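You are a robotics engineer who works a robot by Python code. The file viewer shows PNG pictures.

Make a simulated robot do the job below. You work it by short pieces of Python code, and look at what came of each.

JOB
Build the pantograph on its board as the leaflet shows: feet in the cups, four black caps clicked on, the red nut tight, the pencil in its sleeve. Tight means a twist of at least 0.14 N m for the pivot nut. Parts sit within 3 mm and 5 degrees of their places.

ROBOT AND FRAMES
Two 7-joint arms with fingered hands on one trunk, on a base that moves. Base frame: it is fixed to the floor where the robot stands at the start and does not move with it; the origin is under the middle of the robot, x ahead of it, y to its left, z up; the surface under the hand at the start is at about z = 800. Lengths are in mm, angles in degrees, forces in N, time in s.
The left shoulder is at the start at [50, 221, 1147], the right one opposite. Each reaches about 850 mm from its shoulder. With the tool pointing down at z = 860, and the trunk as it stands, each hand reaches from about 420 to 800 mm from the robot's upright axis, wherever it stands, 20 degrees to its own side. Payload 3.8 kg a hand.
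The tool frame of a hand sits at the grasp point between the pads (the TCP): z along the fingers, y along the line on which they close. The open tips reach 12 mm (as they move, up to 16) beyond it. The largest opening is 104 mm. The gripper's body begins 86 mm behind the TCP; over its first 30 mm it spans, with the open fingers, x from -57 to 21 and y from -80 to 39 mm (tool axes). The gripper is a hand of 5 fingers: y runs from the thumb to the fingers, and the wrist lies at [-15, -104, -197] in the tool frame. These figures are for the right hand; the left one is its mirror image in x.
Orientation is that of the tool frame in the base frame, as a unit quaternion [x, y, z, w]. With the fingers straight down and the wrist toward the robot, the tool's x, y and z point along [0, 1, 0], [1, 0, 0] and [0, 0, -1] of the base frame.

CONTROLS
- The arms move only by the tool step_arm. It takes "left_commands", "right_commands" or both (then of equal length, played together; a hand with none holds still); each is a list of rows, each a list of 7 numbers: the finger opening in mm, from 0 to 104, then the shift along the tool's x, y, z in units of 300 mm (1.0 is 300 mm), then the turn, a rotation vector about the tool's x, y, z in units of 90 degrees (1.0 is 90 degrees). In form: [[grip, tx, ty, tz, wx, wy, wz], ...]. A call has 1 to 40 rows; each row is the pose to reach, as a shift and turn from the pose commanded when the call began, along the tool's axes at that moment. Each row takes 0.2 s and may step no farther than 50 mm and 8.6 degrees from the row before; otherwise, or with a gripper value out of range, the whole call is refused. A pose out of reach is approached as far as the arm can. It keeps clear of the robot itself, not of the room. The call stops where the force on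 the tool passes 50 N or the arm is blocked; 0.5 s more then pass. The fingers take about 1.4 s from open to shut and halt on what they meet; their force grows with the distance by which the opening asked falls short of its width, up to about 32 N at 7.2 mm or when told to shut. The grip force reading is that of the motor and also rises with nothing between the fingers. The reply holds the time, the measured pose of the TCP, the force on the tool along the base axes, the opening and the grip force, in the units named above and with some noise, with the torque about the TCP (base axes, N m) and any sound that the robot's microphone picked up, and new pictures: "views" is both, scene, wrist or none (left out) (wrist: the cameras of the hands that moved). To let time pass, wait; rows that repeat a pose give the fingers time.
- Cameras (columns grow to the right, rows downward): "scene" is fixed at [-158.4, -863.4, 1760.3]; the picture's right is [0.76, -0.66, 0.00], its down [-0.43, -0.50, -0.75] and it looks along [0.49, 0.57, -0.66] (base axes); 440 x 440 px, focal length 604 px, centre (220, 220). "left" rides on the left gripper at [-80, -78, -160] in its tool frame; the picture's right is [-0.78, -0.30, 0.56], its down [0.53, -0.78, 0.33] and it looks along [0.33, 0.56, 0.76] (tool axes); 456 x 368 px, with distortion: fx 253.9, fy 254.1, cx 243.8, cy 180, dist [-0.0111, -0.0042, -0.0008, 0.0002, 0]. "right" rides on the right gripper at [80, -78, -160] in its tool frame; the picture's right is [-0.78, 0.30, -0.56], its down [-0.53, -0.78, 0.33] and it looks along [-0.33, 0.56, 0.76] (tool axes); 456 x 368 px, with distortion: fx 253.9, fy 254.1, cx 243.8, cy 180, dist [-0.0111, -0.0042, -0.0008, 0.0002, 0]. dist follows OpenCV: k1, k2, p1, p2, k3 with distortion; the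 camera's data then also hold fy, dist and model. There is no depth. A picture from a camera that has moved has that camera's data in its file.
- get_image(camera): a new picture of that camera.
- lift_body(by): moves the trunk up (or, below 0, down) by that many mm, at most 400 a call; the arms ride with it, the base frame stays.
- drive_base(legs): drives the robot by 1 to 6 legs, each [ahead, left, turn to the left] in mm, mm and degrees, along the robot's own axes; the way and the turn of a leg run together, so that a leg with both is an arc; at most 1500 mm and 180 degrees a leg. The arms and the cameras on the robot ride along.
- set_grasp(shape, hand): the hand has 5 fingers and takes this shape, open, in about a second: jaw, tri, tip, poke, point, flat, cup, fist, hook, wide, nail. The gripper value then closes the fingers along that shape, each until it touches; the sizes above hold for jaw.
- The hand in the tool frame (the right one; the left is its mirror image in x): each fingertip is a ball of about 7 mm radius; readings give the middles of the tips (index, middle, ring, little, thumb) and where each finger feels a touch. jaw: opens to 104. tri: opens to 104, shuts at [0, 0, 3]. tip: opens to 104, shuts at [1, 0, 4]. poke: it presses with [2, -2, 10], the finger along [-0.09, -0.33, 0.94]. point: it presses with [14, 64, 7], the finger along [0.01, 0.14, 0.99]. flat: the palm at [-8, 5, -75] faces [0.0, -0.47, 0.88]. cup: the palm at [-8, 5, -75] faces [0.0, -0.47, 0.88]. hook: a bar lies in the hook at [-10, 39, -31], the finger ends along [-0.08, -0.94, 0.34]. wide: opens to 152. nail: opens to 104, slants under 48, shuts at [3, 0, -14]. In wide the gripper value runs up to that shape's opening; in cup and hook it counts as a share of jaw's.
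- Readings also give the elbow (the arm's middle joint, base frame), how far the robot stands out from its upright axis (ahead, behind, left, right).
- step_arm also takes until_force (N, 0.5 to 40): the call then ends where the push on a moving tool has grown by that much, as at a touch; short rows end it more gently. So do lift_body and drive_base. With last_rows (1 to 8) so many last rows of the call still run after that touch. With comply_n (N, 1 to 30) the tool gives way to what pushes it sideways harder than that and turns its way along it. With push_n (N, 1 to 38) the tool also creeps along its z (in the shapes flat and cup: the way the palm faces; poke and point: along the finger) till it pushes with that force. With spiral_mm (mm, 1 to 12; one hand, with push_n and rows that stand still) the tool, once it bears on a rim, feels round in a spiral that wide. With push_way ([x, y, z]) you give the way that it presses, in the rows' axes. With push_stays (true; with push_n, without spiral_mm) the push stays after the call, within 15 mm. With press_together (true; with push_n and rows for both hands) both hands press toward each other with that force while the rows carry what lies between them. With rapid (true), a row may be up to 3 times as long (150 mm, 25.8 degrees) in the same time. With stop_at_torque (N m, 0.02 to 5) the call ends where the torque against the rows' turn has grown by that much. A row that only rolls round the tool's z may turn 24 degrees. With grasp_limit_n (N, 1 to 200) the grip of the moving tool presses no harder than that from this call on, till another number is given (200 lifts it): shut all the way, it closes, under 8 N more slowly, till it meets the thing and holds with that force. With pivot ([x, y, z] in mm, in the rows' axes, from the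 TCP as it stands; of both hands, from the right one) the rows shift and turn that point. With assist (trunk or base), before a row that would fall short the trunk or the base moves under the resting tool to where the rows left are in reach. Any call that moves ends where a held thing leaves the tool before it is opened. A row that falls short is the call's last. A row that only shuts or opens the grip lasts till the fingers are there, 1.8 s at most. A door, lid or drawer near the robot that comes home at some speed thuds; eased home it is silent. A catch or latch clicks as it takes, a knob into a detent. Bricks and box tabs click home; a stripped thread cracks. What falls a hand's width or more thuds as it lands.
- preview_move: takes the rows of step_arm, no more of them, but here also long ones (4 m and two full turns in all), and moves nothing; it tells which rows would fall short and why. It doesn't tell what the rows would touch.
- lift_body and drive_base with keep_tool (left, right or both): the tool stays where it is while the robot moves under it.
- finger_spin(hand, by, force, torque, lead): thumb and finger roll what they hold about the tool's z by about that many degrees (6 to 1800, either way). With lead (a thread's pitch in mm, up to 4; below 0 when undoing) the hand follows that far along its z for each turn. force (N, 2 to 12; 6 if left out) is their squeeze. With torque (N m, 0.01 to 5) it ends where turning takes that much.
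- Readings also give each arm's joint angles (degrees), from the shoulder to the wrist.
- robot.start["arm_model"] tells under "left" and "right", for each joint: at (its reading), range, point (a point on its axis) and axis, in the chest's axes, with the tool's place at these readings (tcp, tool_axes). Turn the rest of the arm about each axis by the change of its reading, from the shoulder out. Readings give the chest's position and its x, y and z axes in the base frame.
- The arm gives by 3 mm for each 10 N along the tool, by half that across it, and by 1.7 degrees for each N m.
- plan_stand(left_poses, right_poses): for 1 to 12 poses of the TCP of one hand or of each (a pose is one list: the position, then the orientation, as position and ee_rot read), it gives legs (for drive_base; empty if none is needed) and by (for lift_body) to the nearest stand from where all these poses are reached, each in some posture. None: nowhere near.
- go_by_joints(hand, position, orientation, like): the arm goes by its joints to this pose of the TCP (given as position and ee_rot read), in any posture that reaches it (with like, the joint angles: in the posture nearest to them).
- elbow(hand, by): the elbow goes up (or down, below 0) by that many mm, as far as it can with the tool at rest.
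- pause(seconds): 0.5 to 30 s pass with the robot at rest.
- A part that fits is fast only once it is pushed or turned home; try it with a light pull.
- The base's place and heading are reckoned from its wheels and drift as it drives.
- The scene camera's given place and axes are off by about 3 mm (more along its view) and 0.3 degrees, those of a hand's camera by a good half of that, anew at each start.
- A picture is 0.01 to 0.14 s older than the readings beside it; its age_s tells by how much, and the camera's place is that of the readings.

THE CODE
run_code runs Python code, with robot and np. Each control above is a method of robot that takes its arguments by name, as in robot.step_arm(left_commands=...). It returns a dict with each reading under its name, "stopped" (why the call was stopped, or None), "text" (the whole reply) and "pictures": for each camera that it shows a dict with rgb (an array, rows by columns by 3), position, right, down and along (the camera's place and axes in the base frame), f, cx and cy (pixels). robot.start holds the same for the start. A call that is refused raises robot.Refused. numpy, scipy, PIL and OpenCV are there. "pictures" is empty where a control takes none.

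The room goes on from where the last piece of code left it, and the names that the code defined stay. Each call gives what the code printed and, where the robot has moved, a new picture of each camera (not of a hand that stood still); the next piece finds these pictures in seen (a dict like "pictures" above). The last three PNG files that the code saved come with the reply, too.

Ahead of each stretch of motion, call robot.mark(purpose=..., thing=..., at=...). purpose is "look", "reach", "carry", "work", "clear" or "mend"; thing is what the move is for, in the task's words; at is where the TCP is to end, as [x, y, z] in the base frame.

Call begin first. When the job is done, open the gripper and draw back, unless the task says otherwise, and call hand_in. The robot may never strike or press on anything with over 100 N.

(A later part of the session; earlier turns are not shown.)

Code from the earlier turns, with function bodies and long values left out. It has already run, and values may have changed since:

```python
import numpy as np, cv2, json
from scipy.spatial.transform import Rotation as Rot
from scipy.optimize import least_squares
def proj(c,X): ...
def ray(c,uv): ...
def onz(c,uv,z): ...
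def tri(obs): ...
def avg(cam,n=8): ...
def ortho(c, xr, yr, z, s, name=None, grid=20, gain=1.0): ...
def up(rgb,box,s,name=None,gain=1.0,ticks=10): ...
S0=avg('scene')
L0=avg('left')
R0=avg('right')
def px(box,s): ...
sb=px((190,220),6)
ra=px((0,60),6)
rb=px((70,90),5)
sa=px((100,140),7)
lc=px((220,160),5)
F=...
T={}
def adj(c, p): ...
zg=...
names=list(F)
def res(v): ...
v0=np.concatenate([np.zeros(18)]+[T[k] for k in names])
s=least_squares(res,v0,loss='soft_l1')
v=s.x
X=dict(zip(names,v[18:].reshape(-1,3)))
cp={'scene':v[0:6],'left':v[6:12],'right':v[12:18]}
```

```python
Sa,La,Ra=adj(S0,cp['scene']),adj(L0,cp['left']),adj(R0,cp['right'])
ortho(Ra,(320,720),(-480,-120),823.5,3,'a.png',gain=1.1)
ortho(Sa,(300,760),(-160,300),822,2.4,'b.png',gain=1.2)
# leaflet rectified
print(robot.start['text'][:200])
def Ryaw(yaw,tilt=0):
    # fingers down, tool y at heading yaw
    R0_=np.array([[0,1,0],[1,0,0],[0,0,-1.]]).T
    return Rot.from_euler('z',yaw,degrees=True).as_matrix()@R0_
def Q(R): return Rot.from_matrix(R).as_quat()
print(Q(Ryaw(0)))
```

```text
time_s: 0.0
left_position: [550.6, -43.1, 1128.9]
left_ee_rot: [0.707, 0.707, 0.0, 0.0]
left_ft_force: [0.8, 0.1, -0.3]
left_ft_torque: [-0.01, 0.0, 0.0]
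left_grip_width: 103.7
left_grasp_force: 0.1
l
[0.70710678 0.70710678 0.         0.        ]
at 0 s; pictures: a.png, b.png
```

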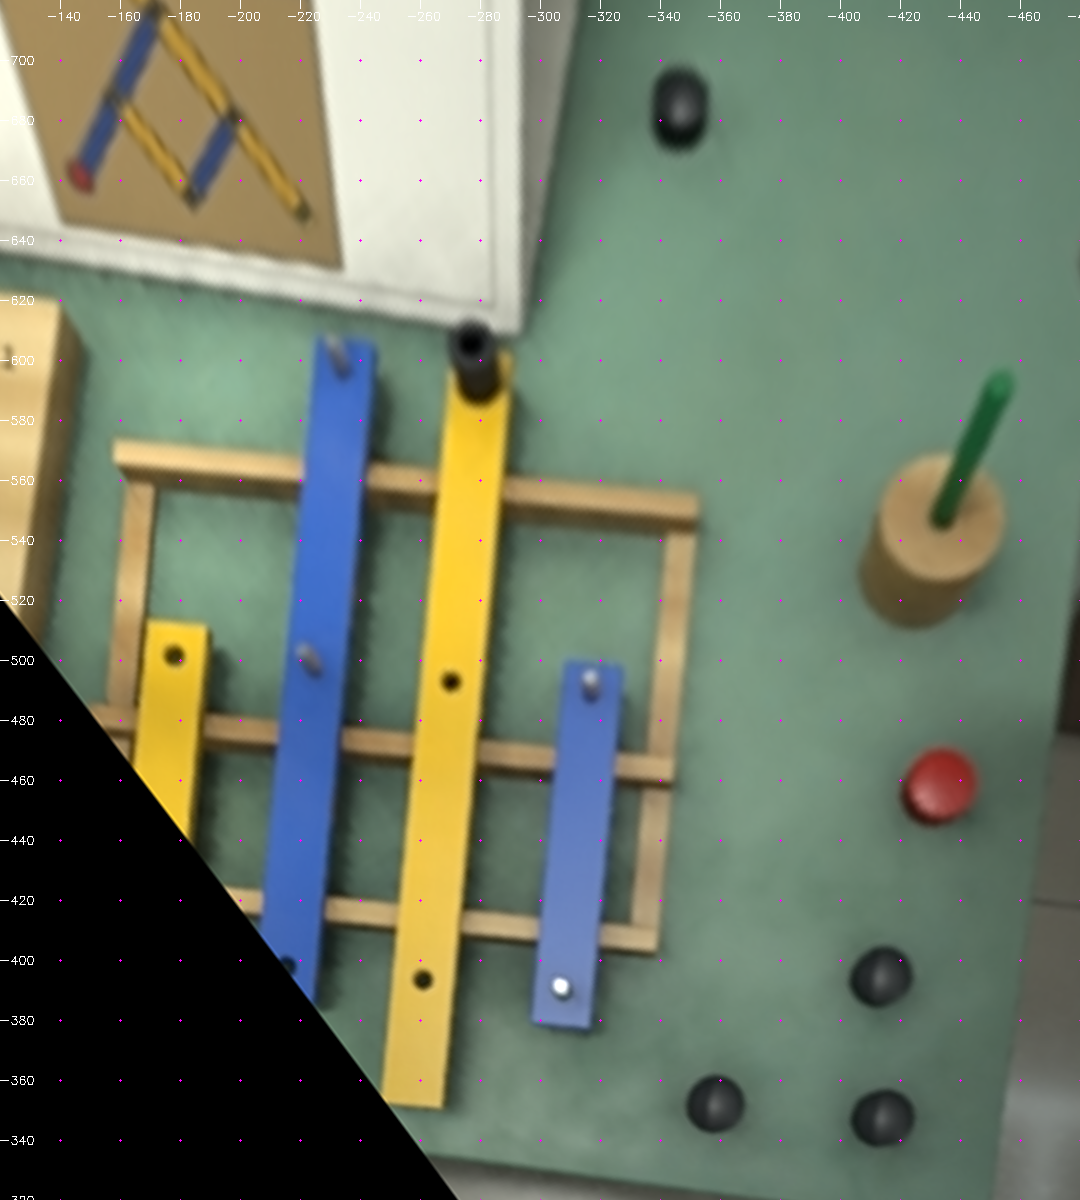

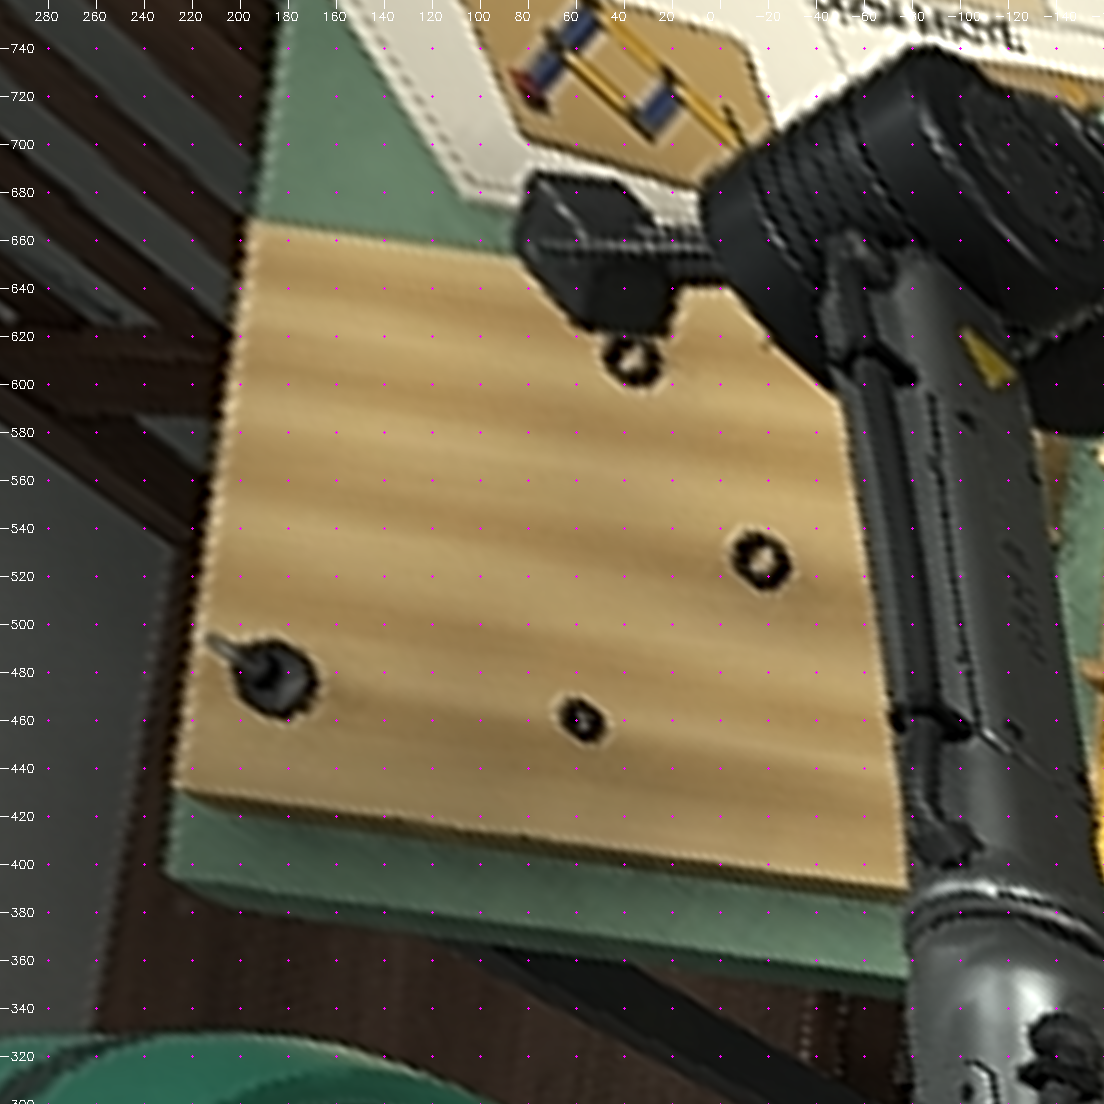

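```python
r=robot.get_image(camera='right'); print(r.keys()); print(r['text'])
for i in range(4):
    r=robot.get_image(camera='right'); print(r['pictures']['right']['position'],r['pictures']['right']['along'])
print('leaflet TL',tri([(Sa,(271.8,57.3)),(La,(154.5,126))]))
print('leaflet BL',tri([(Sa,sa(845,152)),(La,lc(150,372))]))
print('leaflet BR',tri([(Sa,sb(779,230)),(Ra,ra(921,326))]))
def rows_to(p0,R0_,poses,g):
    out=[]
    for i,(p,R) in enumerate(poses):
        t=R0_.T@(np.array(p,float)-p0)/300; w=np.degrees(Rot.from_matrix(R0_.T@R).as_rotvec())/90
        out.append([float(g if np.isscalar(g) else g[i])]+t.tolist()+w.tolist())
    return out
p0=np.array(robot.start['right_position']);R0_=Rot.from_quat(robot.start['right_ee_rot']).as_matrix()
seq=[((510,-226,900),85),((510,-226,825),85),((510,-226,900),85),((550,95,900),42),((550,95,840),42),((550,95,900),42),((440,-312,900),85),((440,-312,825),85),((440,-312,900),85),((490,16,880),42),((490,16,840),42),((490,16,900),42),((500,-270,900),85),((500,-270,825),85),((500,-270,900),85),((510,-150,900),10),((515,-25,900),-58),((515,-25,845),-58)]
r=robot.preview_move(right_commands=rows_to(p0,R0_,[(p,Ryaw(y)) for p,y in seq],40)); print(r['text'])
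up(S0['rgb'],(0,0,440,440),2.5,'a.png',1.6,20)
```

```text
dict_keys(['stopped', 'text', 'taken', 'pictures'])
taken
[ 330.1 -327.7 1193.2] [ 0.5539 -0.3334 -0.7629]
[ 330.1 -327.7 1193.2] [ 0.5539 -0.3334 -0.7629]
[ 330.1 -327.7 1193.2] [ 0.5539 -0.3334 -0.7629]
[ 330.1 -327.7 1193.2] [ 0.5539 -0.3334 -0.7629]
leaflet TL (array([ 831.34793474,   91.47835479, 1070.6737011 ]), [array([-0.03,  0.17]), array([-0.22, -0.13])])
leaflet BL (array([689.1140895 , 119.65165172, 809.04490853]), [array([-0.08,  0.  ]), array([ 0.02, -0.09])])
leaflet BR (array([ 626.74871422, -290.71306711,  800.88426691]), [array([-0.26,  0.27]), array([ 0.31, -0.35])])
right hand would fall short: row 4, 5, 6, 7 (row 4: the arm would meet the other arm; short by 87.0 mm and 11.0 degrees; another posture of the arm reaches the last pose; with assist the robot looks for a place from which the rows are in reach)
right fingertips at the last pose, as now bent (base frame): [[552.0, -71.0, 843.0], [538.0, -81.0, 842.0], [523.0, -90.0, 846.0], [510.0, -96.0, 865.0], [485.0, 25.0, 844.0]]
at 0 s; pictures: scene, a.png
```

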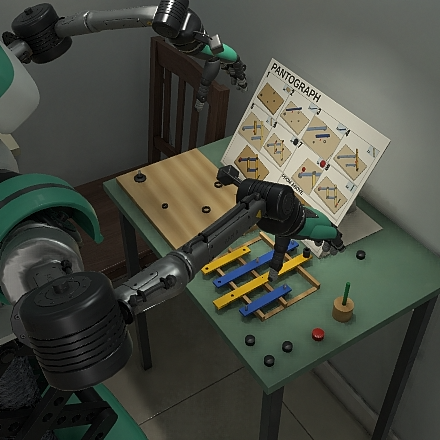

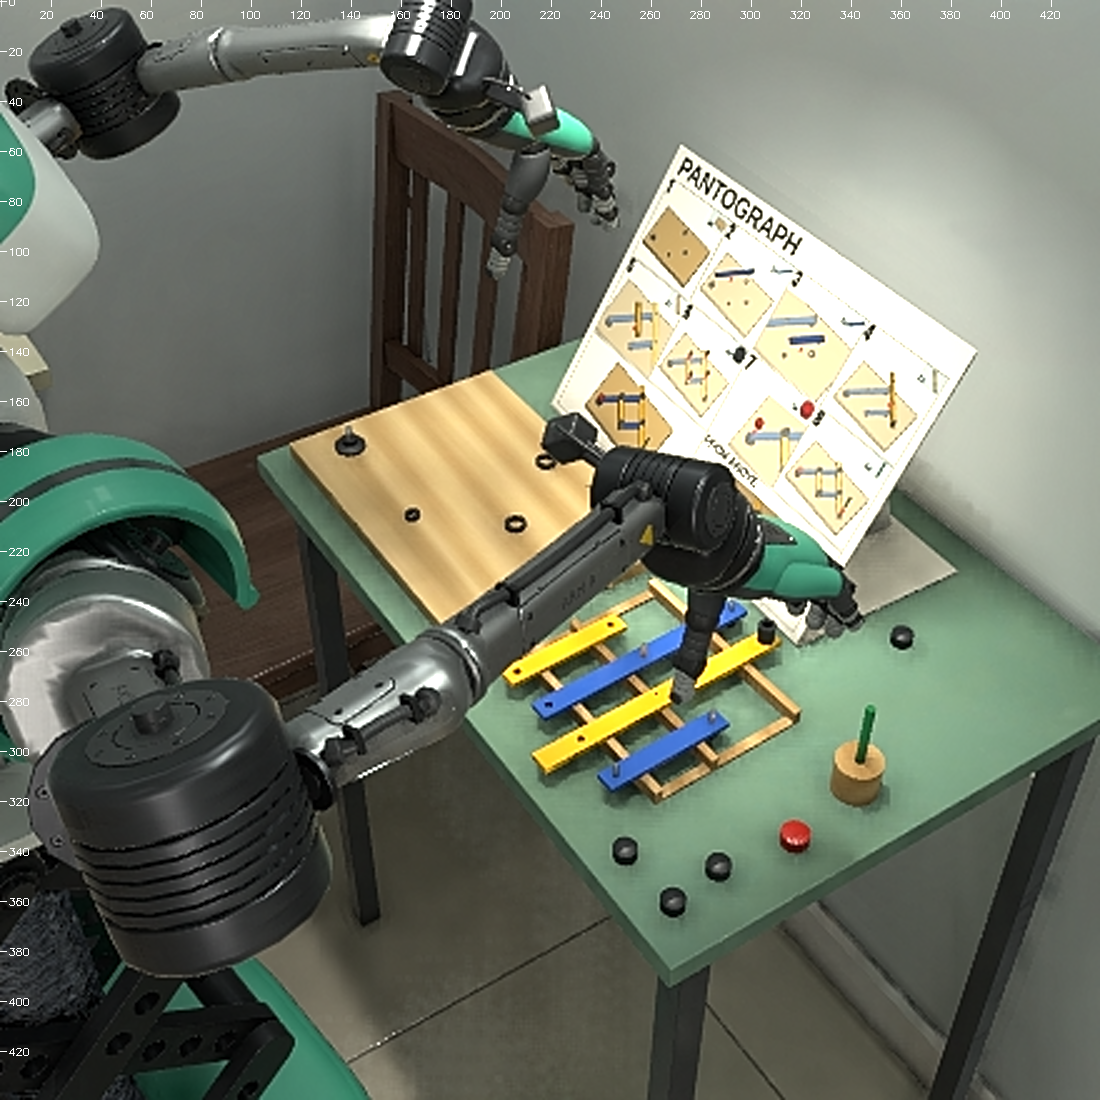

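```python
for z in (850,930,1000,1100): print(z,onz(Sa,(156,38),z).round(),onz(Sa,(222,84),z).round())
CAM={}
for h,c in (('left',L0),('right',R0)):
    pass
def mount(h):
    sx=1 if h=='right' else -1
    c=robot.start['pictures'][h]
    M=np.array([[-0.7764,0.2977*sx,-0.5555*sx],[-0.5348*sx,-0.7775,0.3308],[-0.3334*sx,0.5539,0.7629]]).T
    U,_,Vt=np.linalg.svd(M);return np.array([80*sx,-78,-160.]),U@Vt
def vcam(h,p,R):
    t,M=mount(h); c={k:R0[k] for k in ('f','fy','cx','cy','dist')}
    c['position']=np.array(p)+R@t; c['right'],c['down'],c['along']=(R@M).T; return c
O=np.array([474.7,182,835]);B=np.array([606.6,32.8,840]);C=np.array([522.8,-20.8,840]);Tt=np.array([457,53.7,840]);A=(O+B)/2;Pp=2*C-B
for p,y in [((470,350,990),-55),((500,330,980),-60),((520,330,980),-70),((540,340,960),-75)]:
    c=vcam('left',p,Ryaw(y)); print(p,y,c['position'].round(),[proj(c,x).round() for x in (O,A,B,C,Tt,Pp)])
pl0=np.array(robot.start['left_position']);Rl0=Rot.from_quat(robot.start['left_ee_rot']).as_matrix()
lp=((520,330,980),Ryaw(-70))
seq=[((510,-226,900),85),((510,-226,825),85),((510,-226,900),85),((550,95,900),42),((550,95,840),42),((550,95,900),42),((440,-312,900),85),((440,-312,825),85),((440,-312,900),85),((490,16,880),42),((490,16,840),42),((490,16,900),42),((500,-270,900),85),((500,-270,825),85),((500,-270,900),85),((510,-150,900),10),((515,-25,900),-58),((515,-25,845),-58),((515,-25,900),-58),((475,182,900),0),((475,182,850),30)]
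r=robot.preview_move(right_commands=rows_to(p0,R0_,[(p,Ryaw(y)) for p,y in seq],40),left_commands=rows_to(pl0,Rl0,[lp]*len(seq),104)); print(r['text'])
```

```text
850 [948. 756. 850.] [913. 372. 850.]
930 [851. 614. 930.] [819. 263. 930.]
1000 [ 766.  489. 1000.] [ 737.  168. 1000.]
1100 [ 644.  311. 1100.] [ 619.   32. 1100.]
(470, 350, 990) -55 [ 360.  368. 1150.] [array([329., 129.]), array([293.,  92.]), array([266.,  64.]), array([313.,  25.]), array([349.,  49.]), array([368., -19.])]
(500, 330, 980) -60 [ 392.  358. 1140.] [array([338., 136.]), array([294., 100.]), array([262.,  73.]), array([309.,  32.]), array([351.,  53.]), array([362., -15.])]
(520, 330, 980) -70 [ 418.  376. 1140.] [array([333., 133.]), array([283., 106.]), array([247.,  87.]), array([286.,  44.]), array([330.,  56.]), array([329.,  -4.])]
(540, 340, 960) -75 [ 443.  395. 1120.] [array([331., 114.]), array([277.,  95.]), array([237.,  80.]), array([275.,  34.]), array([321.,  40.]), array([314., -14.])]
left hand would fall short: row 1, 2, 3, 4, 5, 6, 7, 8, 9, 10, 11, 12, 13, 14, 15, 16, 17, 18, 19, 20, 21 (row 1: joint 7 at its end (1 is at the shoulder); short by 172.0 mm and 30.0 degrees; another posture of the arm reaches the last pose; with assist the robot looks for a place from which the rows are in reach)
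left fingertips at the last pose, as now bent (base frame): [[534.0, 274.0, 976.0], [551.0, 278.0, 975.0], [567.0, 283.0, 979.0], [580.0, 291.0, 998.0], [500.0, 386.0, 977.0]]
right fingertips at the last pose, as now bent (base frame): [[523.0, 216.0, 848.0], [532.0, 202.0, 847.0], [541.0, 187.0, 851.0], [547.0, 173.0, 870.0], [425.0, 152.0, 849.0]]
at 0 s; pictures: scene
```

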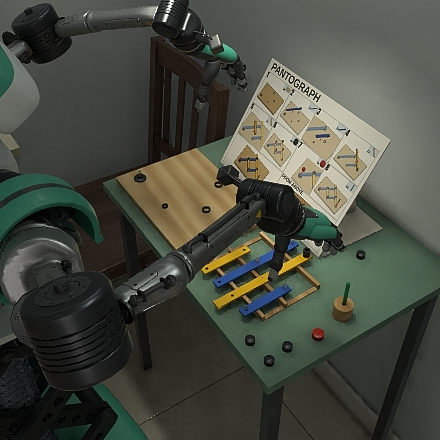

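```python
# finger mask from the left start picture
mask=np.zeros((368,456),np.uint8)
cv2.fillPoly(mask,[np.array([(0,240),(130,135),(190,125),(255,150),(252,185),(225,205),(255,275),(298,295),(298,332),(240,335),(225,368),(0,368)])],1)
dist=cv2.distanceTransform(1-mask,cv2.DIST_L2,3)
pts=np.array([O,A,B,C,Tt,Pp])
import itertools
cands=[]
for x,y,z,yaw,rx,ry in itertools.product((380,420,460,500),(340,380),(960,1000),(-50,-40,-30,-20,-10),(-15,0,15),(-15,0,15,30)):
    R=Ryaw(yaw)@Rot.from_euler('xy',[rx,ry],degrees=True).as_matrix()
    c=vcam('left',(x,y,z),R); uv=proj(c,pts)
    m=min(uv[:,0].min(),456-uv[:,0].max(),uv[:,1].min(),368-uv[:,1].max())
    if m<10: continue
    m=min(m,min(dist[int(v),int(u)] for u,v in uv))
    if m<15: continue
    cands.append((np.linalg.norm(c['position']-A),x,y,z,yaw,rx,ry,m))
cands.sort();print(len(cands))
ok=[]
for cnd in cands[:60]:
    _,x,y,z,yaw,rx,ry,m=cnd
    R=Ryaw(yaw)@Rot.from_euler('xy',[rx,ry],degrees=True).as_matrix()
    r=robot.preview_move(left_commands=rows_to(pl0,Rl0,[((x,y,z),R)],104))
    good='fall short' not in r['text']
    print(np.round(cnd),good,r['text'][:70] if not good else '')
```

```text
65
[419. 500. 340. 960. -50.   0. -15.  18.] False left hand would fall short: row 1 (row 1: joint 7 at its end (1 is at 
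[425. 460. 340. 960. -40.   0. -15.  20.] False left hand would fall short: row 1 (row 1: joint 7 at its end (1 is at 
[428. 500. 340. 960. -50. -15. -15.  36.] False left hand would fall short: row 1 (row 1: joint 7 at its end (1 is at 
[432. 460. 340. 960. -50.   0. -15.  20.] False left hand would fall short: row 1 (row 1: joint 7 at its end (1 is at 
[432. 460. 340. 960. -50. -15.   0.  16.] False left hand would fall short: row 1 (row 1: joint 7 at its end (1 is at 
[435. 420. 340. 960. -30.   0. -15.  17.] False left hand would fall short: row 1 (row 1: joint 7 at its end (1 is at 
[ 441.  500.  340. 1000.  -40.    0.  -15.   18.] False left hand would fall short: row 1 (row 1: joint 7 at its end (1 is at 
[442. 420. 340. 960. -40.   0. -15.  20.] False left hand would fall short: row 1 (row 1: joint 7 at its end (1 is at 
[444. 460. 340. 960. -50. -15. -15.  51.] False left hand would fall short: row 1 (row 1: joint 7 at its end (1 is at 
[448. 420. 340. 960. -50.   0. -15.  23.] False left hand would fall short: row 1 (row 1: joint 7 at its end (1 is at 
[ 448.  500.  340. 1000.  -50.    0.  -15.   40.] False left hand would fall short: row 1 (row 1: joint 7 at its end (1 is at 
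[453. 420. 340. 960. -50. -15.   0.  26.] False left hand would fall short: row 1 (row 1: joint 7 at its end (1 is at 
[ 454.  460.  340. 1000.  -40.    0.  -15.   43.] False left hand would fall short: row 1 (row 1: joint 7 at its end (1 is at 
[454. 420. 340. 960. -40. -15. -15.  42.] False left hand would fall short: row 1 (row 1: joint 7 at its end (1 is at 
[ 455.  500.  340. 1000.  -50.  -15.  -15.   38.] False left hand would fall short: row 1 (row 1: joint 7 at its end (1 is at 
[455. 380. 340. 960. -30.   0. -15.  18.] False left hand would fall short: row 1 (row 1: joint 7 at its end (1 is at 
[ 457.  460.  340. 1000.  -50.  -15.    0.   38.] False left hand would fall short: row 1 (row 1: joint 7 at its end (1 is at 
[457. 500. 380. 960. -50. -15. -15.  33.] False left hand would fall short: row 1 (row 1: joint 7 at its end (1 is at 
[ 460.  460.  340. 1000.  -50.    0.  -15.   42.] False left hand would fall short: row 1 (row 1: joint 7 at its end (1 is at 
[ 461.  460.  340. 1000.  -40.  -15.  -15.   16.] False left hand would fall short: row 1 (row 1: joint 7 at its end (1 is at 
[462. 380. 340. 960. -40.   0. -15.  19.] False left hand would fall short: row 1 (row 1: joint 7 at its end (1 is at 
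[462. 420. 340. 960. -50. -15. -15.  31.] False left hand would fall short: row 1 (row 1: joint 7 at its end (1 is at 
[ 463.  420.  340. 1000.  -30.    0.  -15.   24.] False left hand would fall short: row 1 (row 1: joint 7 at its end (1 is at 
[ 466.  420.  340. 1000.  -40.  -15.    0.   21.] False left hand would fall short: row 1 (row 1: joint 7 at its end (1 is at 
[466. 380. 340. 960. -40. -15.   0.  16.] False left hand would fall short: row 1 (row 1: joint 7 at its end (1 is at 
[468. 380. 340. 960. -30. -15. -15.  18.] False left hand would fall short: row 1 (row 1: joint 7 at its end (1 is at 
[ 469.  460.  340. 1000.  -50.  -15.  -15.   44.] False left hand would fall short: row 1 (row 1: joint 7 at its end (1 is at 
[ 470.  420.  340. 1000.  -40.    0.  -15.   42.] False left hand would fall short: row 1 (row 1: joint 7 at its end (1 is at 
[471. 460. 380. 960. -50. -15. -15.  56.] False left hand would fall short: row 1 (row 1: joint 7 at its end (1 is at 
[ 473.  500.  380. 1000.  -50.    0.  -15.   25.] False left hand would fall short: row 1 (row 1: joint 7 at its end (1 is at 
[ 475.  420.  340. 1000.  -50.    0.  -15.   29.] False left hand would fall short: row 1 (row 1: joint 7 at its end (1 is at 
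[477. 380. 340. 960. -40. -15. -15.  41.] False left hand would fall short: row 1 (row 1: joint 7 at its end (1 is at 
[ 477.  420.  340. 1000.  -50.  -15.    0.   46.] False left hand would fall short: row 1 (row 1: joint 7 at its end (1 is at 
[477. 380. 340. 960. -50. -15.   0.  34.] False left hand would fall short: row 1 (row 1: joint 7 at its end (1 is at 
[ 477.  460.  380. 1000.  -40.    0.  -15.   27.] False left hand would fall short: row 1 (row 1: joint 7 at its end (1 is at 
[ 480.  420.  340. 1000.  -40.  -15.  -15.   43.] False left hand would fall short: row 1 (row 1: joint 7 at its end (1 is at 
[480. 420. 380. 960. -40. -15. -15.  34.] False left hand would fall short: row 1 (row 1: joint 7 at its end (1 is at 
[ 481.  460.  380. 1000.  -50.  -15.    0.   22.] False left hand would fall short: row 1 (row 1: joint 7 at its end (1 is at 
[ 482.  500.  380. 1000.  -50.  -15.  -15.   34.] False left hand would fall short: row 1 (row 1: joint 7 at its end (1 is at 
[ 482.  380.  340. 1000.  -30.    0.  -15.   41.] False left hand would fall short: row 1 (row 1: joint 7 at its end (1 is at 
[483. 380. 340. 960. -50. -15. -15.  17.] False left hand would fall short: row 1 (row 1: joint 7 at its end (1 is at 
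[ 485.  460.  380. 1000.  -50.    0.  -15.   27.] False left hand would fall short: row 1 (row 1: joint 7 at its end (1 is at 
[ 487.  420.  340. 1000.  -50.  -15.  -15.   31.] False left hand would fall short: row 1 (row 1: joint 7 at its end (1 is at 
[ 488.  380.  340. 1000.  -40.    0.  -15.   24.] False left hand would fall short: row 1 (row 1: joint 7 at its end (1 is at 
[489. 420. 380. 960. -50. -15. -15.  45.] False left hand would fall short: row 1 (row 1: joint 7 at its end (1 is at 
[ 490.  380.  340. 1000.  -40.  -15.    0.   38.] False left hand would fall short: row 1 (row 1: joint 7 at its end (1 is at 
[ 493.  420.  380. 1000.  -40.    0.  -15.   27.] False left hand would fall short: row 1 (row 1: joint 7 at its end (1 is at 
[ 493.  380.  340. 1000.  -30.  -15.  -15.   21.] False left hand would fall short: row 1 (row 1: joint 7 at its end (1 is at 
[ 495.  460.  380. 1000.  -50.  -15.  -15.   56.] False left hand would fall short: row 1 (row 1: joint 7 at its end (1 is at 
[ 499.  420.  380. 1000.  -50.    0.  -15.   29.] False left hand would fall short: row 1 (row 1: joint 7 at its end (1 is at 
[ 500.  380.  340. 1000.  -50.  -15.    0.   36.] False left hand would fall short: row 1 (row 1: joint 7 at its end (1 is at 
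[ 501.  380.  340. 1000.  -40.  -15.  -15.   39.] False left hand would fall short: row 1 (row 1: joint 7 at its end (1 is at 
[ 501.  420.  380. 1000.  -50.  -15.    0.   32.] False left hand would fall short: row 1 (row 1: joint 7 at its end (1 is at 
[501. 380. 380. 960. -50. -15.   0.  21.] False left hand would fall short: row 1 (row 1: joint 7 at its end (1 is at 
[501. 380. 380. 960. -40. -15. -15.  54.] False left hand would fall short: row 1 (row 1: joint 7 at its end (1 is at 
[ 503.  380.  380. 1000.  -30.    0.  -15.   26.] False left hand would fall short: row 1 (row 1: joint 7 at its end (1 is at 
[ 504.  420.  380. 1000.  -40.  -15.  -15.   35.] False left hand would fall short: row 1 (row 1: joint 7 at its end (1 is at 
[508. 380. 380. 960. -50. -15. -15.  31.] False left hand would fall short: row 1 (row 1: joint 7 at its end (1 is at 
[ 510.  380.  380. 1000.  -40.    0.  -15.   26.] False left hand would fall short: row 1 (row 1: joint 7 at its end (1 is at 
[ 511.  380.  380. 1000.  -40.  -15.    0.   21.] False left hand would fall short: row 1 (row 1: joint 7 at its end (1 is at
at 0 s; pictures: scene
```

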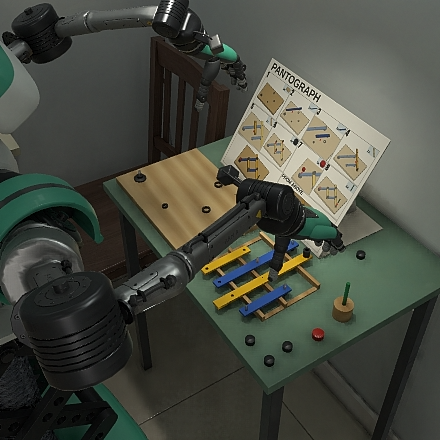

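```python
AM=robot.start['arm_model']
def chest(r): return np.array(r['chest position']),np.array(r['chest axes']).T
CH=chest(robot.start)
def fk(h,q,ch=None,full=False):
    ch=ch or CH; m=AM[h]; R=np.eye(3);t=np.zeros(3);pts=[]
    for a,p,ax,qi in zip(m['at'],m['point'],m['axis'],q):
        p=np.array(p);ax=np.array(ax)/np.linalg.norm(ax)
        pts.append(ch[0]+ch[1]@(R@p+t))
        Ri=Rot.from_rotvec(ax*np.radians(qi-a)).as_matrix()
        t=R@(p-Ri@p)+t; R=R@Ri
    P_=ch[0]+ch[1]@(R@np.array(m['tcp'])+t); RR=ch[1]@R@np.array(m['tool_axes']).T
    return (P_,RR,np.array(pts)) if full else (P_,RR)
print(fk('left',AM['left']['at']),fk('right',AM['right']['at']))
def ik(h,p,R,q0,w=0.02):
    rg=np.array(AM[h]['range'])
    def f(q):
        P_,RR=fk(h,q); return np.concatenate([P_-p,200*Rot.from_matrix(R.T@RR).as_rotvec(),w*(q-q0)])
    s=least_squares(f,np.clip(q0,rg[:,0]+1.1,rg[:,1]-1.1),bounds=(rg[:,0]+1,rg[:,1]-1));return s.x,np.linalg.norm(s.fun[:6])
q0=np.array(AM['left']['at']);rg=np.array(AM['left']['range'])
rng=np.random.default_rng(0);best=[]
for i in range(40000):
    q=q0+rng.normal(0,1,7)*np.array([25,25,30,25,30,30,30])
    if (q<rg[:,0]+12).any() or (q>rg[:,1]-12).any(): continue
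    p,R,J=fk('left',q,full=True)
    if p[1]<320 or p[2]<960 or p[0]>620 or J[5][1]<320 or J[3][1]<260: continue
    c=vcam('left',p,R)
    if c['position'][1]<300 or c['position'][2]<960 or ((pts-c['position'])@c['along']).min()<50: continue
    uv=proj(c,pts)
    m=min(uv[:,0].min(),456-uv[:,0].max(),uv[:,1].min(),368-uv[:,1].max())
    if m<10: continue
    m=min(m,min(dist[int(v),int(u)] for u,v in uv))
    if m<12: continue
    best.append((np.linalg.norm(c['position']-A),q,p,R,m,c['position']))
best.sort(key=lambda b:b[0])
for b in best[:12]: print(round(b[0]),b[1].round(),b[2].round(),'z',b[3][:,2].round(2),'y',b[3][:,1].round(2),round(b[4]),b[5].round())
```

```text
(array([ 550.7842 ,  -43.50522, 1127.67211]), array([[-1.13100000e-04,  9.99995100e-01,  9.90000000e-05],
       [ 1.00000001e+00,  8.58900000e-05, -1.00000000e-06],
       [ 1.51000000e-05,  9.90100000e-05, -9.99995110e-01]])) (array([ 408.2167 , -408.39377, 1032.28632]), array([[ 3.2520000e-04,  9.9996690e-01, -9.9000000e-05],
       [ 9.9999998e-01, -4.1409000e-04,  1.9900000e-04],
       [ 2.5570000e-04, -9.9040000e-05, -9.9996689e-01]]))
500 [  97.   44.  -67.   34.  -79.  102. -129.] [ 597.  356. 1033.] z [-0.29 -0.83 -0.47] y [ 0.48  0.3  -0.82] 35 [ 672.  428. 1198.]
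548 [  89.   91.  -58.  101.  -61.   97. -106.] [ 399.  355. 1105.] z [-0.22 -0.81 -0.53] y [ 0.55  0.35 -0.76] 52 [ 457.  421. 1279.]
567 [ 117.   63.  -92.   62.  -65.   94. -121.] [ 552.  375. 1117.] z [-0.19 -0.79 -0.58] y [ 0.61  0.37 -0.7 ] 47 [ 597.  433. 1298.]
567 [ 130.   56. -102.   67.  -68.  102.  -85.] [ 549.  329. 1152.] z [-0.03 -0.75 -0.66] y [ 0.19  0.65 -0.74] 33 [ 617.  386. 1326.]
596 [ 84.  84. -70.  66.  -9. 100. -80.] [ 462.  424. 1175.] z [ 0.2  -0.84  0.51] y [-0.01 -0.52 -0.86] 19 [ 509.  612. 1152.]
at 0 s; pictures: none, as the robot has not moved
```

```python
from scipy.optimize import minimize
from scipy.ndimage import map_coordinates
sd=dist-cv2.distanceTransform(mask,cv2.DIST_L2,3)
pts2=np.array([O,A,B,C,Tt])
def cost(q):
    p,R,J=fk('left',q,full=True); c=vcam('left',p,R)
    uv=proj(c,pts); uvc=np.clip(uv,0,[455,367])
    m=np.concatenate([uv[:,0],456-uv[:,0],uv[:,1],368-uv[:,1],map_coordinates(sd,uvc[:,::-1].T,order=1)])
    pen=lambda x:np.sum(np.minimum(x,0)**2)
    tips=p+np.array([[-6,59,3],[43,57,-19],[0,-59,2],[-20,74,-40],[58,74,-40]])@R.T
    return np.linalg.norm(c['position']-A)+0.5*pen(m-18)+pen(q-rg[:,0]-12)+pen(rg[:,1]-12-q)+0.3*pen(tips[:,1]-330)+0.3*pen(tips[:,2]-960)+0.3*pen(640-tips[:,0])+0.3*pen(c['position'][1]-320)+0.3*pen(640-c['position'][0])+0.3*pen(J[5][1]-330)+0.006*np.sum((q-q0)**2)
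sol=[]
for b in best[:4]:
    s=minimize(cost,b[1],method='BFGS',options={'maxiter':200}); q=s.x
    p,R,J=fk('left',q,full=True);c=vcam('left',p,R);sol.append((s.fun,q,p,R))
    print(round(s.fun),q.round(),p.round(),R[:,2].round(2),R[:,1].round(2),c['position'].round(),J[3].round(),J[5].round(),proj(c,pts).round().tolist())
    print(robot.preview_move(left_commands=rows_to(pl0,Rl0,[(p,R)],104))['text'][:200])
```

```text
475 [  99.   64.  -84.   70.  -61.  104. -136.] [ 471.  333. 1022.] [-0.63 -0.65 -0.43] [ 0.53  0.05 -0.84] [ 576.  372. 1183.] [ 204.  470. 1153.] [ 532.  467. 1191.] [[309.0, 143.0], [356.0, 94.0], [405.0, 43.0], [424.0, 100.0], [380.0, 145.0], [438.0, 145.0]]
every row is in reach
left fingertips at the last pose, as now bent (base frame): [[504.0, 329.0, 973.0], [494.0, 342.0, 967.0], [488.0, 357.0, 962.0], [490.0, 381.0, 968.0], [439.0, 329.0, 1071.0]]
475 [  99.   64.  -84.   70.  -61.  104. -136.] [ 471.  333. 1022.] [-0.63 -0.65 -0.43] [ 0.53  0.05 -0.84] [ 576.  372. 1183.] [ 204.  470. 1153.] [ 532.  467. 1191.] [[309.0, 143.0], [356.0, 94.0], [405.0, 43.0], [424.0, 100.0], [380.0, 145.0], [438.0, 145.0]]
every row is in reach
left fingertips at the last pose, as now bent (base frame): [[504.0, 329.0, 973.0], [494.0, 342.0, 967.0], [488.0, 357.0, 962.0], [490.0, 381.0, 968.0], [439.0, 329.0, 1071.0]]
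475 [  99.   64.  -84.   70.  -61.  104. -136.] [ 471.  333. 1022.] [-0.63 -0.65 -0.43] [ 0.53  0.05 -0.84] [ 576.  372. 1183.] [ 204.  470. 1153.] [ 532.  467. 1191.] [[309.0, 143.0], [356.0, 94.0], [405.0, 43.0], [424.0, 100.0], [380.0, 145.0], [438.0, 145.0]]
every row is in reach
left fingertips at the last pose, as now bent (base frame): [[504.0, 329.0, 973.0], [494.0, 342.0, 967.0], [488.0, 357.0, 962.0], [490.0, 381.0, 968.0], [439.0, 329.0, 1071.0]]
475 [  99.   64.  -84.   70.  -61.  104. -136.] [ 471.  333. 1022.] [-0.63 -0.65 -0.43] [ 0.53  0.05 -0.84] [ 576.  372. 1183.] [ 204.  470. 1153.] [ 532.  467. 1191.] [[309.0, 143.0], [356.0, 94.0], [405.0, 43.0], [424.0, 100.0], [380.0, 145.0], [438.0, 145.0]]
every row is in reach
left fingertips at the last pose, as now bent (base frame): [[504.0, 329.0, 973.0], [494.0, 342.0, 967.0], [488.0, 357.0, 962.0], [490.0, 381.0, 968.0], [439.0, 329.0, 1071.0]]
at 0 s; pictures: scene
```

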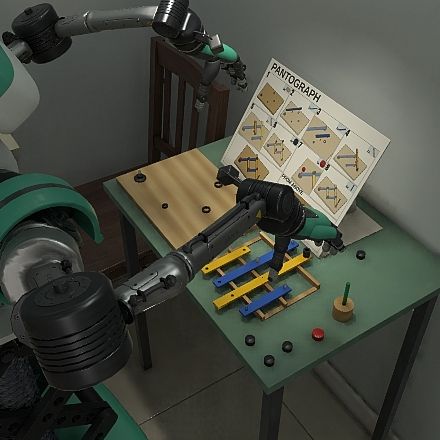

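```python
from scipy.spatial.transform import Slerp
CMD={'left':(pl0.copy(),Rl0.copy()),'right':(p0.copy(),R0_.copy())}
GR={'left':104,'right':104}
LAST=robot.start; LOG=[]
def meas(r,h): return np.array(r[h+'_position']),Rot.from_quat(r[h+'_ee_rot']).as_matrix()
def yawof(R): return np.degrees(np.arctan2(R[1,1],R[0,1]))
def show(r,h='right'):
    p,R=meas(r,h)
    print('t',r['time_s'],'stopped',r['stopped'],'|',h,p,'yaw %.2f'%yawof(R),'z',R[:,2].round(3),'F',r[h+'_ft_force'],'T',r[h+'_ft_torque'],'w',r[h+'_grip_width'],'gf',r[h+'_grasp_force'])
    print('   cmd',CMD[h][0].round(1),'%.2f'%yawof(CMD[h][1]),'tips',r[h+'_fingertips'],'q',r[h+'_joint angles'])
    known=('time_s','left_','right_','trunk','robot x','stands out','chest')
    for l in r['text'].split('\n'):
        if not l.startswith(known) or 'touch' in l or 'mean' in l: print('   >',l)
def path(start,wps,v=40,w=7.0,blend=25,n=None,ease=True):
    # start and wps: (p,R); corners are rounded; gives a list of poses
    Pn=[np.array(start[0],float)]+[np.array(x[0],float) for x in wps]; Rn=Rot.from_matrix([start[1]]+[x[1] for x in wps])
    seg=[max(np.linalg.norm(Pn[i+1]-Pn[i])/v,np.degrees((Rn[i].inv()*Rn[i+1]).magnitude())/w,1e-3) for i in range(len(wps))]
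    tk=np.concatenate([[0],np.cumsum(seg)]);Tot=tk[-1]
    Pn=np.array(Pn);sl=Slerp(tk,Rn)
    lin=lambda t:np.array([np.interp(t,tk,Pn[:,k]) for k in range(3)])
    if n is None: n=max(1,int(np.ceil(Tot+(2 if ease and Tot>1 else 0))))
    if ease and n>=3:
        sp=np.minimum(np.minimum(np.arange(n)+0.7,np.arange(n)[::-1]+0.5)/2,1)
    else: sp=np.ones(n)
    ts=np.clip(np.cumsum(sp)/sp.sum()*Tot,0,Tot)
    out=[]
    for t in ts:
        hw=min(blend/v,t,Tot-t)
        tt=np.linspace(t-hw,t+hw,9).clip(0,Tot)
        out.append((np.mean([lin(x) for x in tt],0),sl(tt).mean().as_matrix()))
    return out
def run(right=None,left=None,g=None,gl=None,views='none',**kw):
    global LAST
    a={}
    for h,ps,gg in (('right',right,g),('left',left,gl)):
        if ps is None: continue
        if gg is None: gg=GR[h]
        a[h+'_commands']=rows_to(*CMD[h],ps,gg)
    if views!='none': a['views']=views
    r=robot.step_arm(**a,**kw); LAST=r; LOG.append(r)
    for h,ps,gg in (('right',right,g),('left',left,gl)):
        if ps is None: continue
        if gg is not None: GR[h]=gg if np.isscalar(gg) else gg[-1]
        CMD[h]=(np.array(ps[-1][0],float),ps[-1][1]) if not r['stopped'] else meas(r,h)
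    return r
def gramp(g1,n,a=0.0,b=1.0,g0=None):
    g0=GR['right'] if g0 is None else g0
    return [float(g0+(g1-g0)*np.clip(((i+1)/n-a)/(b-a),0,1)) for i in range(n)]
PARK=(sol[0][2],sol[0][3])
hov=(np.array([512,-226.4,885]),Ryaw(84.4))
pr=path(CMD['right'],[hov]);pl=path(CMD['left'],[PARK],n=len(pr))
print(len(pr),robot.preview_move(right_commands=rows_to(*CMD['right'],pr,40),left_commands=rows_to(*CMD['left'],pl,104))['text'])
robot.mark(purpose='reach',thing='long blue bar (left hand makes room over the board)',at=hov[0].tolist())
r=robot.set_grasp(shape='tri',hand='right');show(r)
r=run(pr,pl,g=gramp(34,len(pr)),views='both');show(r);show(r,'left')
for k,c in r['pictures'].items(): print(k,{a:b for a,b in c.items() if a!='rgb'})
```

```text
15 every row is in reach
left fingertips at the last pose, as now bent (base frame): [[504.0, 329.0, 973.0], [494.0, 342.0, 967.0], [488.0, 357.0, 962.0], [490.0, 381.0, 968.0], [439.0, 329.0, 1071.0]]
right fingertips at the last pose, as now bent (base frame): [[512.0, -168.0, 883.0], [529.0, -169.0, 882.0], [546.0, -171.0, 886.0], [561.0, -174.0, 905.0], [507.0, -285.0, 884.0]]
t 0.9 stopped None | right [ 407.3 -407.8 1031.9] yaw 0.00 z [ 0.  0. -1.] F [0.1, -0.7, -0.3] T [0.03, 0.01, 0.04] w 102.1 gf 0.0
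   cmd [ 407.4 -407.8 1031.8] 0.00 tips [[8.6, 58.1, 3.3], [-8.8, 58.4, 5.0], [-25.1, -8.2, -50.0], [-37.4, -8.0, -55.8], [0.1, -59.0, 2.1]] q [47.5, 121.5, -37.1, 126.3, 100.9, -45.9, 20.5]
t 4.4 stopped None | right [ 512.5 -227.2  884.4] yaw 84.27 z [-0.006  0.    -1.   ] F [-0.6, 0.3, -0.1] T [-0.01, -0.01, 0.0] w 32.4 gf 0.0
   cmd [ 512.  -226.4  885. ] 84.40 tips [[8.3, 22.4, 4.1], [-9.0, 23.0, 3.0], [-24.6, -7.7, -56.1], [-37.1, -7.9, -62.5], [0.6, -19.8, 2.3]] q [55.4, 51.5, -41.0, 89.0, 96.3, -82.7, -59.3]
   > left joints allow a turn about the tool's z of: [40.0, -50.0]
   > right joints allow a turn about the tool's z of: [210.0, -120.0]
t 4.4 stopped None | left [ 471.7  332.1 1021.1] yaw 4.50 z [-0.631 -0.645 -0.43 ] F [0.9, -0.2, 0.4] T [-0.01, 0.02, -0.03] w 103.7 gf 0.0
   cmd [ 471.5  333.1 1022.4] 4.95 tips [[-5.8, 58.8, 2.7], [11.2, 59.3, 3.9], [28.3, 60.6, 0.3], [42.7, 56.7, -18.5], [0.1, -58.4, 2.1]] q [84.8, 62.1, -62.5, 70.0, -69.2, 108.6, -133.7]
   > left joints allow a turn about the tool's z of: [40.0, -50.0]
   > right joints allow a turn about the tool's z of: [210.0, -120.0]
scene {'position': array([-158.4, -863.4, 1760.3]), 'right': array([ 0.7553, -0.6553,  0.    ]), 'down': array([-0.4346, -0.5009, -0.7485]), 'along': array([ 0.4905,  0.5654, -0.6631]), 'f': 604.4, 'cx': 220.0, 'cy': 220.0, 'age_s': 0.103}
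right {'position': array([ 424.4, -294.2, 1045.5]), 'right': array([0.805 , 0.216 , 0.5526]), 'down': array([ 0.4528, -0.8254, -0.337 ]), 'along': array([ 0.3833,  0.5215, -0.7623]), 'f': 253.9, 'cx': 243.8, 'cy': 180.0, 'fy': 254.1, 'dist': array([-0.0111, -0.0042, -0.0008,  0.0002,  0.    ]), 'model': 'radial', 'age_s': 0.049}
left {'position': array([ 576.7,  370.3, 1179.7]), 'right': array([-0.0682, -0.9639,  0.2571]), 'down': array([-0.9255,  0.1573,  0.3444]), 'along': array([-0.3724, -0.2145, -0.9029]), 'f': 253.9, 'cx': 243.8, 'cy': 180.0, 'fy': 254.1, 'dist': array([-0.0111, -0.0042, -0.0008,  0.0002,  0.    ]), 'model': 'radial', 'age_s': 0.037}
at 4 s; pictures: scene, right, left
```

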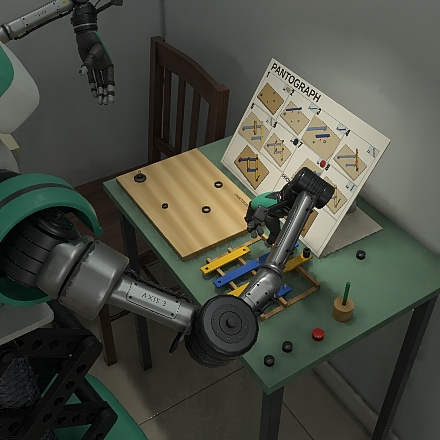

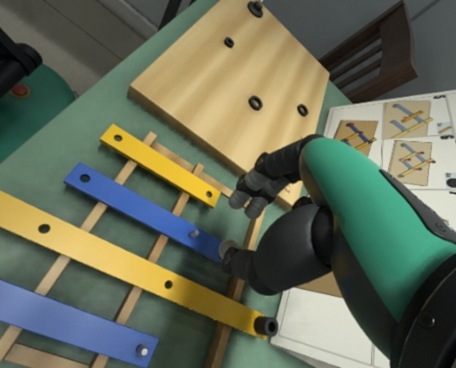

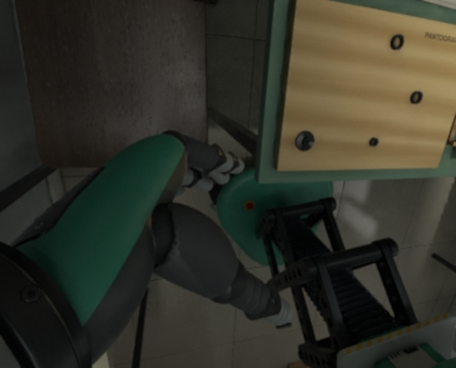

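```python
def snap(cam,n=6):
    c=avg(cam,n);c['cam']=cam;return c
S1,L1,R1=snap('scene'),snap('left'),snap('right')
def camM(c): 
    U,_,Vt=np.linalg.svd(np.stack([c['right'],c['down'],c['along']],1));return U@Vt
for rr,c,h in ((robot.start,R0,'right'),(LAST,R1,'right'),(LAST,LAST['pictures']['right'],'right'),(robot.start,L0,'left'),(LAST,L1,'left')):
    p,R=meas(rr,h);print(h,(R.T@(c['position']-p)).round(2),np.degrees(Rot.from_matrix(R.T@camM(c)@mount(h)[1].T).as_rotvec()).round(2))
up(R1['rgb'],(20,110,290,368),4,'a.png',1.2)
up(R1['rgb'],(120,0,340,140),5,'b.png',1.2)
up(L1['rgb'],(270,0,456,180),6,'c.png',1.7)
```

```text
right [  80.1  -77.3 -161.4] [-0.  0.  0.]
right [  81.93  -75.51 -160.59] [-0.26 -0.03  0.  ]
right [  81.93  -75.51 -160.59] [-0.26 -0.03  0.  ]
left [ -81.2  -76.5 -158. ] [-0.15  0.08 -0.07]
left [ -80.33  -76.45 -159.19] [-0.18 -0.16 -0.14]
at 4 s; pictures: a.png, b.png, c.png
```

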